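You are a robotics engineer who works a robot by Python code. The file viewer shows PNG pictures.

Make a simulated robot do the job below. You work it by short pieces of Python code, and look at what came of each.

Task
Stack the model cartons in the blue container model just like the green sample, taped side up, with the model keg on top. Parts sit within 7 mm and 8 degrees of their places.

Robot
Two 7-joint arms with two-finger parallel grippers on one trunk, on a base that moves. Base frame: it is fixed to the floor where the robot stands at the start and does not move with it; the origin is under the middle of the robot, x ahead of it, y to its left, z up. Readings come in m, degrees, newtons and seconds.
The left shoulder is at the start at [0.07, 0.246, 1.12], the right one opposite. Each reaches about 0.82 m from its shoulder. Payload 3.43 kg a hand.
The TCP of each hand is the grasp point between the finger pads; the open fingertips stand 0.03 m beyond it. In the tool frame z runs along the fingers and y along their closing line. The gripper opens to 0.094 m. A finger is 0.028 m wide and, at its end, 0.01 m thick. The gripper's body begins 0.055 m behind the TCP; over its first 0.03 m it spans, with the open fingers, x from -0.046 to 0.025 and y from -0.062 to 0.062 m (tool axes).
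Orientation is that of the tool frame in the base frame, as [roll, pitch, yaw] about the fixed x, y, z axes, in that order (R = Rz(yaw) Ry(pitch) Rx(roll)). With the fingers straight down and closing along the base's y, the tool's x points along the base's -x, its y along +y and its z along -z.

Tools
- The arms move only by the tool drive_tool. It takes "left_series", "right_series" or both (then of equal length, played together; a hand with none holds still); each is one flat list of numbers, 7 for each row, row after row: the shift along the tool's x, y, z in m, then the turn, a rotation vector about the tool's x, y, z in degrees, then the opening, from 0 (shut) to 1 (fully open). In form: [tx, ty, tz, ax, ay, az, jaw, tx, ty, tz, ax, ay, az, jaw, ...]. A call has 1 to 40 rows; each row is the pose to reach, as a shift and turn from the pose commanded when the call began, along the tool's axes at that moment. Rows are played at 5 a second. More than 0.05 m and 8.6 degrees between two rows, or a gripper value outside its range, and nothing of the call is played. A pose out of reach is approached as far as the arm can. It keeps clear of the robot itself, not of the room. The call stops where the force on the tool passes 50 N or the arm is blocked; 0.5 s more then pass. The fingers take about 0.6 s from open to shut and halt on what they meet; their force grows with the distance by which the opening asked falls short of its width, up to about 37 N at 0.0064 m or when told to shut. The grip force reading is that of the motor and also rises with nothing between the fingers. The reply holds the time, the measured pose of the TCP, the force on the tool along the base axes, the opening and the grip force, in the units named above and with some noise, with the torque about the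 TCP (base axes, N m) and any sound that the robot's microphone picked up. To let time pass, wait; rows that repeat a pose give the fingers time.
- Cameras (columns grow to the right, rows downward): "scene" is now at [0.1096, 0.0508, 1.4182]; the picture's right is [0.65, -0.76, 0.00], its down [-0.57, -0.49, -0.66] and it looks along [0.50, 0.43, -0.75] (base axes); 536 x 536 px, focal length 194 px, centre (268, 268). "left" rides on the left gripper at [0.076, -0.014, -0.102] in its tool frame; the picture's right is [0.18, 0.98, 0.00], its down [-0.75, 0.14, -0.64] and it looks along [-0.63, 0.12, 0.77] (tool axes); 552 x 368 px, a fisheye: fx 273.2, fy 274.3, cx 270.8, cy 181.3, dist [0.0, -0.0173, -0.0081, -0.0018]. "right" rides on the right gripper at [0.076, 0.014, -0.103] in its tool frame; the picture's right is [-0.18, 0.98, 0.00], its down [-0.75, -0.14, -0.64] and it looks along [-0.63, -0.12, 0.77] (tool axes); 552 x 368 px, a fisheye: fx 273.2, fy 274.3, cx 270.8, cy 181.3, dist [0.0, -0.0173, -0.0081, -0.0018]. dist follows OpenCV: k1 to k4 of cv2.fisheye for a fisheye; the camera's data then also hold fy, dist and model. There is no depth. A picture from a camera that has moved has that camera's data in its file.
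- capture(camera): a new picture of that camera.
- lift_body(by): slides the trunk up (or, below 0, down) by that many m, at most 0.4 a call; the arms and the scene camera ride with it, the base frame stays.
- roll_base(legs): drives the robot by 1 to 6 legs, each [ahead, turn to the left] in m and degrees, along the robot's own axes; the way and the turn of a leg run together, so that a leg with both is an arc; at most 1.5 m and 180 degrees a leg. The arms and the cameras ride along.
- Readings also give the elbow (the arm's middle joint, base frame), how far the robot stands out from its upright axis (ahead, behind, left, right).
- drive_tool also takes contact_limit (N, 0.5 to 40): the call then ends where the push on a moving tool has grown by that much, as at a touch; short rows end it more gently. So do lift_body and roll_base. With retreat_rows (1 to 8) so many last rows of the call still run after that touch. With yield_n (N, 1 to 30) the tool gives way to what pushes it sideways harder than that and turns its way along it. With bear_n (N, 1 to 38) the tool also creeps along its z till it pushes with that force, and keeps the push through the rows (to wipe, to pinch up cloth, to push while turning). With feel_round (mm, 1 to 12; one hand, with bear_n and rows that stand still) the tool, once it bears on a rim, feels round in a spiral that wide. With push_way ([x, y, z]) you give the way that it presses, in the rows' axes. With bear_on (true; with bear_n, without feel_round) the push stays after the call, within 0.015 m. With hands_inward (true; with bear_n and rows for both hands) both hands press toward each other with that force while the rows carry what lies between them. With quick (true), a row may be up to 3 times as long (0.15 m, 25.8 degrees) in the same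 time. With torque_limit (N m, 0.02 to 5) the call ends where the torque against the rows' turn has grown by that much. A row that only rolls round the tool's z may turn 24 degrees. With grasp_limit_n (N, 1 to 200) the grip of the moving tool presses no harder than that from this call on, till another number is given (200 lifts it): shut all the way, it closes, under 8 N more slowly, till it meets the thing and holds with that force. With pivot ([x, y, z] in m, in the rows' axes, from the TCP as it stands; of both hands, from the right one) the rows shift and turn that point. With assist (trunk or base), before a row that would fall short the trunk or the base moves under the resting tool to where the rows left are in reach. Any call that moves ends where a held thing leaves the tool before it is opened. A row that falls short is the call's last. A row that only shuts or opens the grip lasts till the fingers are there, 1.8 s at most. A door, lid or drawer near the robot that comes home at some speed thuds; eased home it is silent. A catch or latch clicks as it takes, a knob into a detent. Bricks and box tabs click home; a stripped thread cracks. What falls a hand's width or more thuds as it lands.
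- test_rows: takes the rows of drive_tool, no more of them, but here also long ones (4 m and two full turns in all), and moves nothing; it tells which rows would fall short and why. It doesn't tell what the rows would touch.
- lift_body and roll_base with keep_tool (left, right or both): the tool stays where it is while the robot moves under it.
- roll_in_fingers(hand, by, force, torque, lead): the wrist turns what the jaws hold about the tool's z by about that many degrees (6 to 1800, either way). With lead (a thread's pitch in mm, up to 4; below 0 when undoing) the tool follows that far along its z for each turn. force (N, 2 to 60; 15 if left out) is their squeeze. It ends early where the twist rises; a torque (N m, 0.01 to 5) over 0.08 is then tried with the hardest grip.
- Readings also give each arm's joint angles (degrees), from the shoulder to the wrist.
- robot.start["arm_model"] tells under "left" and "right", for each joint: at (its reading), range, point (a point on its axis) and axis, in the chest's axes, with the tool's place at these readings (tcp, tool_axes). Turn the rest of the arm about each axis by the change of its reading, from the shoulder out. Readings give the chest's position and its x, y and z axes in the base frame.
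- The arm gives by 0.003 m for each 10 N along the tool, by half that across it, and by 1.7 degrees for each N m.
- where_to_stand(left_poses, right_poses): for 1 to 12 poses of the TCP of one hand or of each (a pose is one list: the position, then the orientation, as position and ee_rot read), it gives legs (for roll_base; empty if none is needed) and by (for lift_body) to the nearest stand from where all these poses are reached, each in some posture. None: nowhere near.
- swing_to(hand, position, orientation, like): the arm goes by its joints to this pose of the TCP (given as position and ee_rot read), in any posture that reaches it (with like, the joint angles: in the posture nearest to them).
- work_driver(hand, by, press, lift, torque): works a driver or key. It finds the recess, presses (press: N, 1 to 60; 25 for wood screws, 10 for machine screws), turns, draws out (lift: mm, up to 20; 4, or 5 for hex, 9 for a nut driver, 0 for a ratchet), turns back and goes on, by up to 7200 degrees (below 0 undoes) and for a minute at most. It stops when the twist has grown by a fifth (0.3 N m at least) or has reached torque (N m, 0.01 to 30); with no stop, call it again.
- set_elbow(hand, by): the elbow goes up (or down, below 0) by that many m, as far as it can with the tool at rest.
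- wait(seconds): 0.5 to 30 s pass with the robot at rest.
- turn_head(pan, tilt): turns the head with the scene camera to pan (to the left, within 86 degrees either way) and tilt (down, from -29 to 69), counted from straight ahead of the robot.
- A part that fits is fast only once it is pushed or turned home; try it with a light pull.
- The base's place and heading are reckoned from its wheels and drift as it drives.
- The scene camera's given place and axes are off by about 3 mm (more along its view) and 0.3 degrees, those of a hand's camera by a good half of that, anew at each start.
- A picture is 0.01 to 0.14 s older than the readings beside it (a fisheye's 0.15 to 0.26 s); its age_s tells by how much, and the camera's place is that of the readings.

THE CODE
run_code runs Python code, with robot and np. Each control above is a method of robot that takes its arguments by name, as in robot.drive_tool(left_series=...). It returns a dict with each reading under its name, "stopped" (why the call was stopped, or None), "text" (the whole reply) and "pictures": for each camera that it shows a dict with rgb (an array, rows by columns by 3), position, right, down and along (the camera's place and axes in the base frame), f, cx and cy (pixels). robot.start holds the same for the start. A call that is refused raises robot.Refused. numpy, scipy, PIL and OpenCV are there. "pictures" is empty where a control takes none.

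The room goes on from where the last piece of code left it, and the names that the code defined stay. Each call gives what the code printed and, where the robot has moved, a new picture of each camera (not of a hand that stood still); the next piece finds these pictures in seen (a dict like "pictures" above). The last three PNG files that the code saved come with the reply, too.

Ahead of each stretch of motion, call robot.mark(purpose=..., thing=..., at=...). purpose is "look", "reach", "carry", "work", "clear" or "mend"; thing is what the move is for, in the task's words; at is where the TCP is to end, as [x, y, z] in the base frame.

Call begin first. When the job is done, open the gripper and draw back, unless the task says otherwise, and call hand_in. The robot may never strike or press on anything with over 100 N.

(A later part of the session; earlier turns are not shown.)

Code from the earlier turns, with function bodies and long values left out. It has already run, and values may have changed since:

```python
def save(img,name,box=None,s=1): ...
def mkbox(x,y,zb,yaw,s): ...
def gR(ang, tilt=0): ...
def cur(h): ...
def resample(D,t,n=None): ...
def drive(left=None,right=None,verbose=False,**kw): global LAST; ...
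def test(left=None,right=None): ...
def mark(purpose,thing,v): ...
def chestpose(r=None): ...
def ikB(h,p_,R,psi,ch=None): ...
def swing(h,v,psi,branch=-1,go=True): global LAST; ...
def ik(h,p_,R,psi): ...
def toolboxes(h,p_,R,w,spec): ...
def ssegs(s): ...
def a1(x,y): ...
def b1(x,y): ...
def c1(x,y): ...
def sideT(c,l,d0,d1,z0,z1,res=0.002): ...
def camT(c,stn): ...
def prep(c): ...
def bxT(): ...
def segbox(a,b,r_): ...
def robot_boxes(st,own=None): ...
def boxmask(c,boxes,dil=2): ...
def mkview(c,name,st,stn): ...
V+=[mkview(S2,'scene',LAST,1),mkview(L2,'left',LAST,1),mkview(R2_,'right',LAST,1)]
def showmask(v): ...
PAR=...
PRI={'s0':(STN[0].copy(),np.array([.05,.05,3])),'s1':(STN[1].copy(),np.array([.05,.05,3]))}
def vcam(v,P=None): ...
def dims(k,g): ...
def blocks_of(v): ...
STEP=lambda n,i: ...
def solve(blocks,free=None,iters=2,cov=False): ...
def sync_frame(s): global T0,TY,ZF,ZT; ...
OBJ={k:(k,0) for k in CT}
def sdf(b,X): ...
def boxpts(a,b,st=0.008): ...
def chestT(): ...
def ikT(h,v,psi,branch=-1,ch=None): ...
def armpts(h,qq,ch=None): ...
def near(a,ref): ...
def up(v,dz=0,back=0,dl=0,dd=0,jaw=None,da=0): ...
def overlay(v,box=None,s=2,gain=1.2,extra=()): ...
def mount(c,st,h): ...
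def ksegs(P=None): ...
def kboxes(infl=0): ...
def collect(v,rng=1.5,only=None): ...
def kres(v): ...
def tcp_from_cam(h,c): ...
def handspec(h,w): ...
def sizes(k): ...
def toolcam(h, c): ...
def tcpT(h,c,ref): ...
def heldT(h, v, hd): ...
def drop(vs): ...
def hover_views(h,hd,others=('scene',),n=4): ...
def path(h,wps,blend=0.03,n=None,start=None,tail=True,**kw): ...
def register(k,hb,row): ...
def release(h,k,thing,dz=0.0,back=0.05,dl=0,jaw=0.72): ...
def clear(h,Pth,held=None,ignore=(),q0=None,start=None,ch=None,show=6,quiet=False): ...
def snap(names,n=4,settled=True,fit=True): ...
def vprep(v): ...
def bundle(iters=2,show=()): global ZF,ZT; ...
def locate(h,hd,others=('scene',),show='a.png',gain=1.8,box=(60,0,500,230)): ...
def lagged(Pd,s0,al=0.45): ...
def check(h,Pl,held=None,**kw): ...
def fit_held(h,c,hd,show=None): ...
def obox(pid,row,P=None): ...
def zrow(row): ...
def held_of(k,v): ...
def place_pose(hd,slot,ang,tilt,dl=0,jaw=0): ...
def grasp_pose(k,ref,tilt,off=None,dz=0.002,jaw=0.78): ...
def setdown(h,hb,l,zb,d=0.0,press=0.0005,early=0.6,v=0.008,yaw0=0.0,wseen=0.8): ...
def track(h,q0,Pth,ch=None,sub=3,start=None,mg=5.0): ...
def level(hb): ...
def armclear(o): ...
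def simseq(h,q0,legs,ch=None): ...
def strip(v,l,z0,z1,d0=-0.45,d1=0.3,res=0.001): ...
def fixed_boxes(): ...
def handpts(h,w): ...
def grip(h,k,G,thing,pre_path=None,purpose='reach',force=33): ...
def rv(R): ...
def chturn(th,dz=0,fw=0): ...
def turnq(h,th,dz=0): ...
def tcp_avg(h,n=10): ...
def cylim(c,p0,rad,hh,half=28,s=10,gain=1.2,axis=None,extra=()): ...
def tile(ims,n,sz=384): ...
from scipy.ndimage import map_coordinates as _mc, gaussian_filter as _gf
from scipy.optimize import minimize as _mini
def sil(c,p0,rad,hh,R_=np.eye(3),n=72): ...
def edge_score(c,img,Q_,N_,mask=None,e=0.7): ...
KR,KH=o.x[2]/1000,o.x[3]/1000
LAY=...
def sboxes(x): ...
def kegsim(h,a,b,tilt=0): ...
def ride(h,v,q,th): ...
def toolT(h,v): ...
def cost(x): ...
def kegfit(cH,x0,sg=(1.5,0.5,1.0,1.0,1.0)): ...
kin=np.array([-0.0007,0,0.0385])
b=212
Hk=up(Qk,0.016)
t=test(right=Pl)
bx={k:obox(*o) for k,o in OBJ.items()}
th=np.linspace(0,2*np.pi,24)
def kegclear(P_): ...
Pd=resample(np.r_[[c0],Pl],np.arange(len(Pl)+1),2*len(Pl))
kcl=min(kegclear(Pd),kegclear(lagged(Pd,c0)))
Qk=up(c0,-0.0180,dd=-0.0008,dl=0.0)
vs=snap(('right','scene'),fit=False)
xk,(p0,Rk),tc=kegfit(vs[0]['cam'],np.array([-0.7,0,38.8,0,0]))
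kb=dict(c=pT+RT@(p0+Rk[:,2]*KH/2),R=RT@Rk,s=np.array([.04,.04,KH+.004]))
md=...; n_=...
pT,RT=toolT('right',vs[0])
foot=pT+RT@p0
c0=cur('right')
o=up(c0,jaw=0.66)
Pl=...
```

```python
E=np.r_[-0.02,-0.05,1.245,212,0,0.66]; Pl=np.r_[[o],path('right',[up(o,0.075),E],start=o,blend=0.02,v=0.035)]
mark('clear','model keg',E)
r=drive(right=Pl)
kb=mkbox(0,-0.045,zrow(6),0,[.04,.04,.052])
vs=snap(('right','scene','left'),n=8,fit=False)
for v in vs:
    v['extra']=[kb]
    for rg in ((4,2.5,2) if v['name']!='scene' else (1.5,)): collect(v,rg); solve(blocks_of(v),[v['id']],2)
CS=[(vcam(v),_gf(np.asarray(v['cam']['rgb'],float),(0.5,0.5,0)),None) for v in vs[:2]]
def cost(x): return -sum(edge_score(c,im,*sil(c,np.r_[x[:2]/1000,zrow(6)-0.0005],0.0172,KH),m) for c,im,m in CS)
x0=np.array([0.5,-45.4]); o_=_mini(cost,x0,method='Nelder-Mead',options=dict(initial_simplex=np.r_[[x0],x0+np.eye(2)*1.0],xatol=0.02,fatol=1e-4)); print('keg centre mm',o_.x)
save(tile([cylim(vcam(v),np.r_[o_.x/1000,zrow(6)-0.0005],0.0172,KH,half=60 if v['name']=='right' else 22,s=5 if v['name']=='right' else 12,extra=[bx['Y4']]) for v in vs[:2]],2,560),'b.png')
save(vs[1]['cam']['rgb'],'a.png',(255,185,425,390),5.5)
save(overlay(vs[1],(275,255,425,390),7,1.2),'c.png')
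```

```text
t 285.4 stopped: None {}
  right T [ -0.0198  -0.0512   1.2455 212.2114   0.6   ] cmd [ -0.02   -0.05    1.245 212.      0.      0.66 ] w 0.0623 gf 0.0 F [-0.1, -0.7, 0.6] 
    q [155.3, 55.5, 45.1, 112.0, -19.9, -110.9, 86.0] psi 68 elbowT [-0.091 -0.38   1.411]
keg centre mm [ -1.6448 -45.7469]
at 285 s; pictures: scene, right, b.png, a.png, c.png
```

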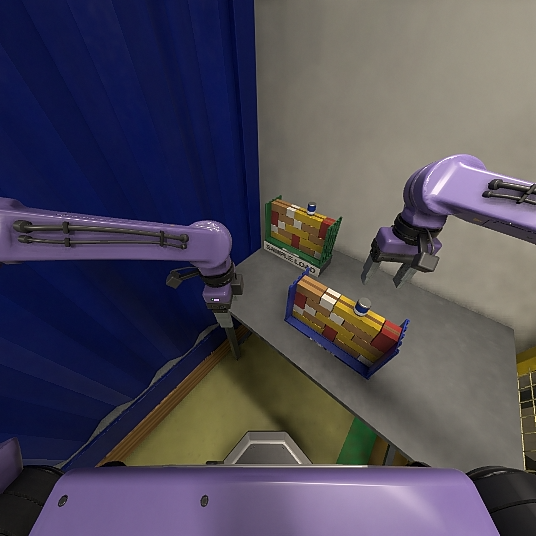

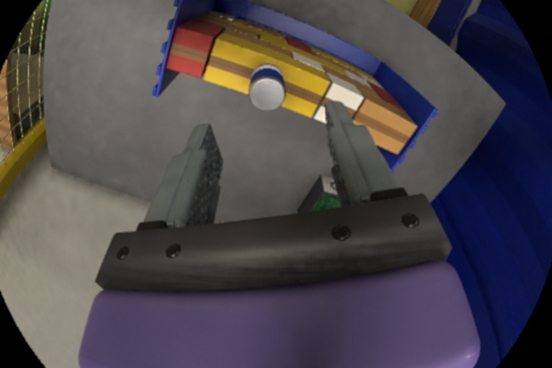

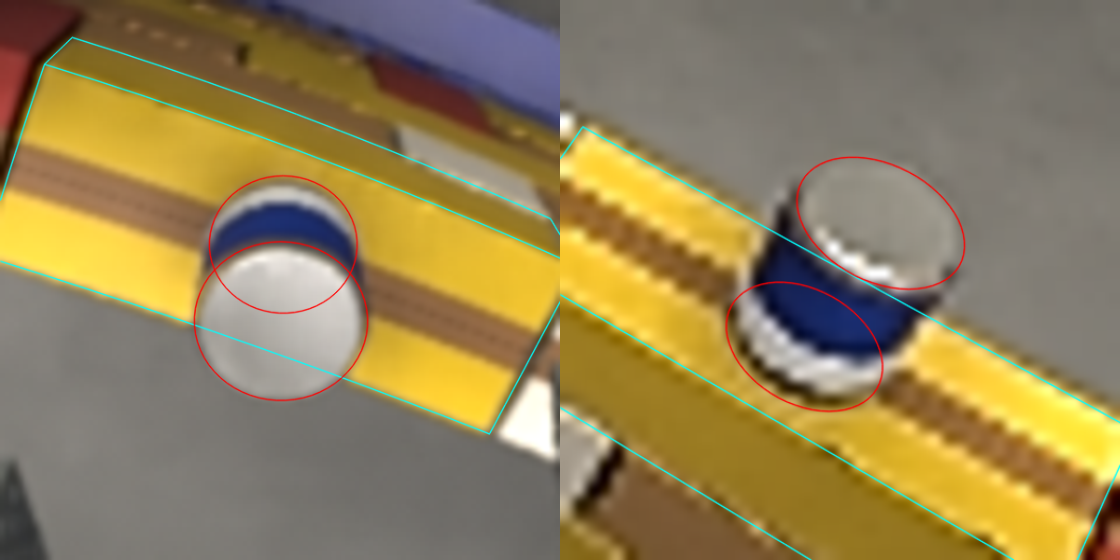

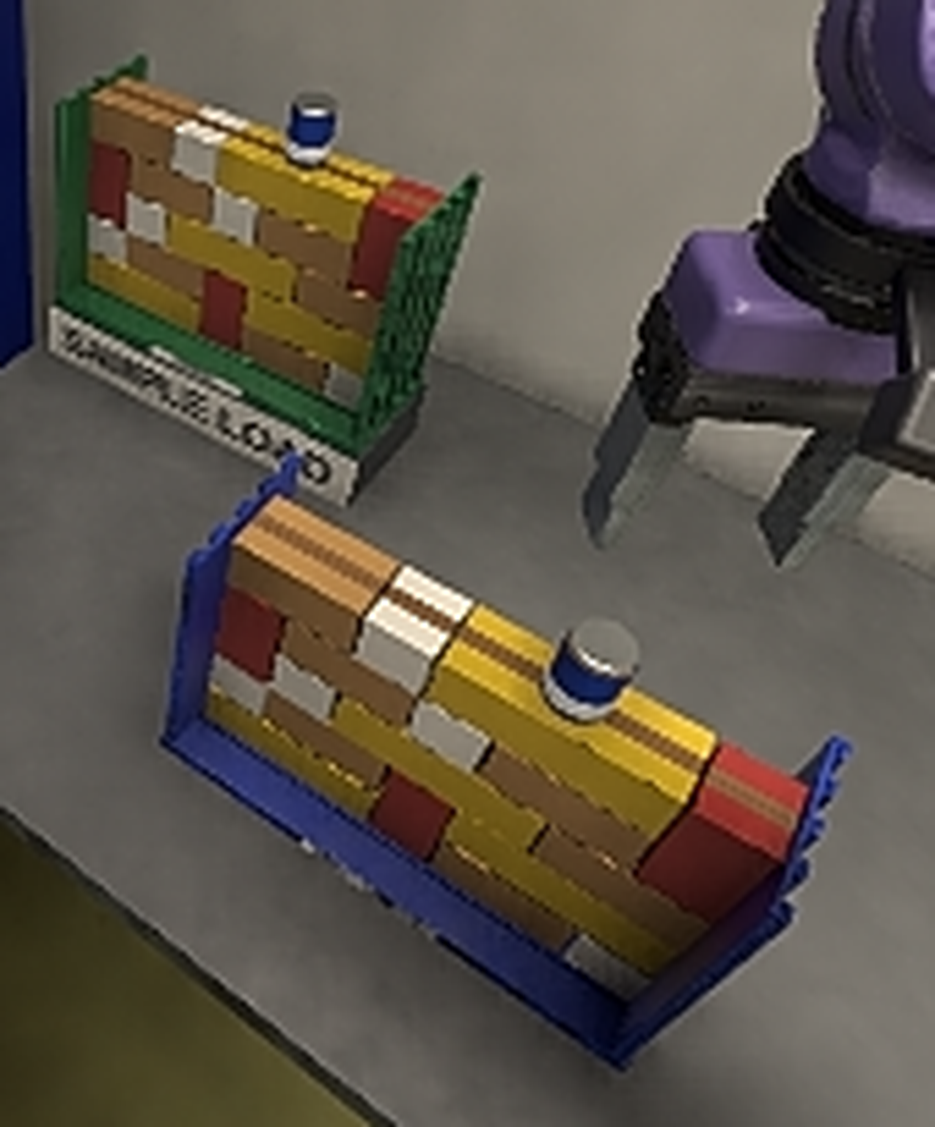

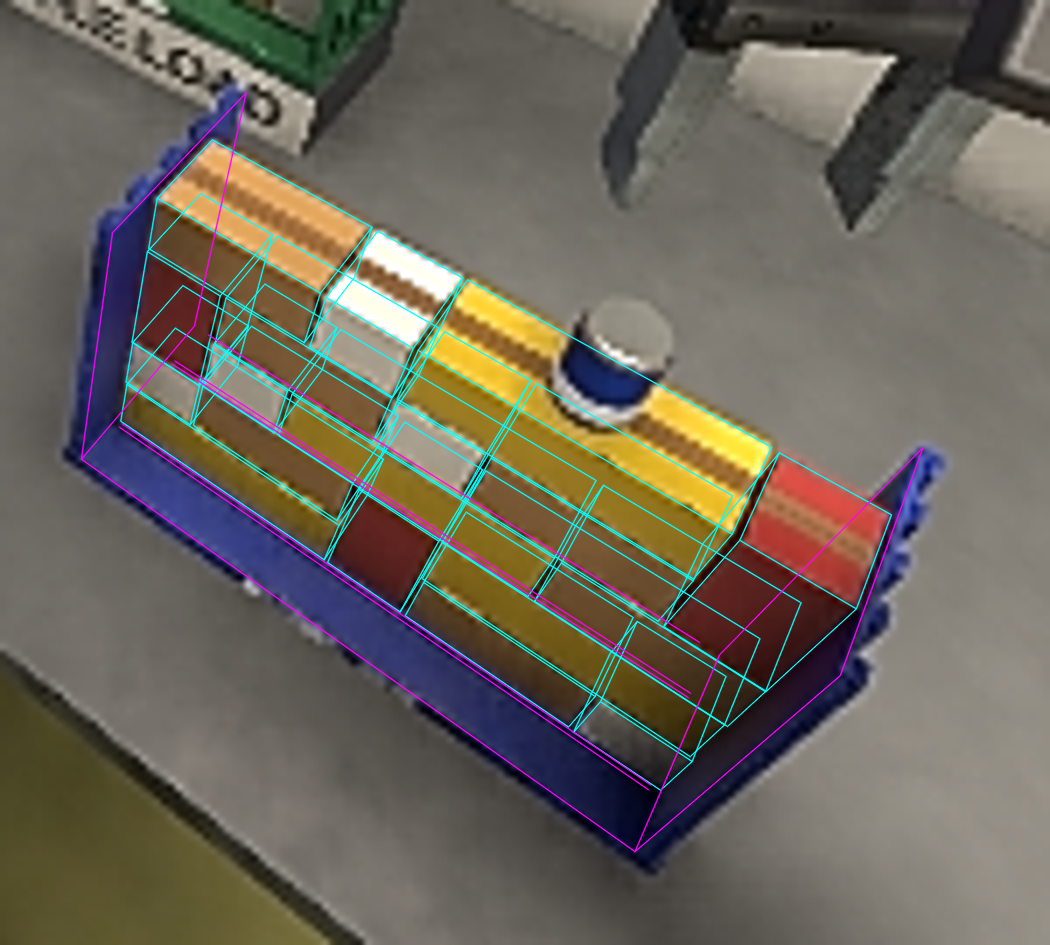

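```python
late=[v for v in V if v['stn']==3]; keep={k:PAR[k].copy() for k in PAR}; keepP=dict(PRI)
pids=[o_[0] for o_ in OBJ.values()]
for p_ in pids: PRI[p_]=(PAR[p_].copy(),np.array([.004,.004,4.0]))
for rg in (3,2):
    for v in late: collect(v,rg if v['name']!='scene' else 1.5)
    n_,md,sd=solve([b_ for v in late for b_ in blocks_of(v)],pids,3)
for k,(p_,row) in sorted(OBJ.items(),key=lambda x:(x[1][1],-PAR[x[1][0]][1])):
    t_,a_,b_,_=min((x for x in LAY if x[0]==k[0] and x[3]==row),key=lambda x:abs((3.5-(x[1]+x[2])/2)*0.045-PAR[p_][1])); l0=(3.5-(a_+b_)/2)*0.045
    print(k,'row',row,'cols',a_,b_,'latest: dd %.1f dl %.1f yaw %.1f'%(PAR[p_][0]*1000,(PAR[p_][1]-l0)*1000,PAR[p_][2]-90),'| at placing: dd %.1f dl %.1f yaw %.1f'%(keep[p_][0]*1000,(keep[p_][1]-l0)*1000,keep[p_][2]-90))
print(len(OBJ),'cartons')
```

```text
Y1 row 1 cols 0 3 latest: dd -0.0 dl -0.1 yaw -0.2 | at placing: dd 0.1 dl -1.0 yaw 0.1
R2 row 1 cols 3 4 latest: dd 0.1 dl -2.2 yaw 0.6 | at placing: dd -0.1 dl -0.9 yaw -0.0
B1 row 1 cols 4 6 latest: dd -0.1 dl -3.0 yaw -1.9 | at placing: dd -0.1 dl -1.4 yaw 0.1
W1 row 1 cols 6 7 latest: dd 0.8 dl -1.7 yaw -3.1 | at placing: dd -0.6 dl -1.6 yaw 0.8
W2 row 2 cols 0 1 latest: dd -0.3 dl 0.4 yaw -0.9 | at placing: dd 0.2 dl -0.0 yaw -0.1
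B4 row 2 cols 1 3 latest: dd 1.6 dl 1.1 yaw 0.4 | at placing: dd 1.1 dl 0.9 yaw 0.1
Y3 row 2 cols 4 7 latest: dd 0.4 dl 0.4 yaw 0.4 | at placing: dd 0.5 dl -0.1 yaw 0.0
R1 row 3 cols 0 1 latest: dd -0.5 dl -1.3 yaw 1.1 | at placing: dd -0.8 dl -0.1 yaw -0.0
W3 row 3 cols 1 2 latest: dd 0.0 dl -0.2 yaw -1.4 | at placing: dd 0.1 dl -0.0 yaw -0.5
Y2 row 3 cols 2 5 latest: dd -0.0 dl 0.6 yaw -0.0 | at placing: dd 0.2 dl 0.0 yaw 0.1
B3 row 3 cols 5 7 latest: dd 0.2 dl -1.1 yaw -0.3 | at placing: dd 0.0 dl -1.2 yaw -0.1
B5 row 4 cols 1 3 latest: dd 0.7 dl -0.7 yaw 0.4 | at placing: dd 0.1 dl -0.4 yaw 0.2
W4 row 4 cols 3 4 latest: dd -0.1 dl -0.5 yaw -0.3 | at placing: dd 0.2 dl -0.6 yaw 0.2
B2 row 4 cols 4 6 latest: dd 0.2 dl -0.0 yaw -1.4 | at placing: dd 0.4 dl -0.9 yaw 0.0
R3 row 4 cols 6 7 latest: dd -0.5 dl -1.3 yaw -0.2 | at placing: dd -0.5 dl -1.3 yaw -0.2
B6 row 5 cols 0 2 latest: dd 0.3 dl 0.1 yaw 0.2 | at placing: dd 0.5 dl -0.0 yaw 0.1
W5 row 5 cols 2 3 latest: dd 0.1 dl -0.5 yaw 0.1 | at placing: dd 0.1 dl -0.7 yaw -0.0
Y4 row 5 cols 3 6 latest: dd 0.4 dl -0.8 yaw -0.2 | at placing: dd 0.4 dl -0.5 yaw -0.1
18 cartons
at 285 s; pictures: none, as the robot has not moved
```

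Request:
hand_in()

```text
Handed in.
```

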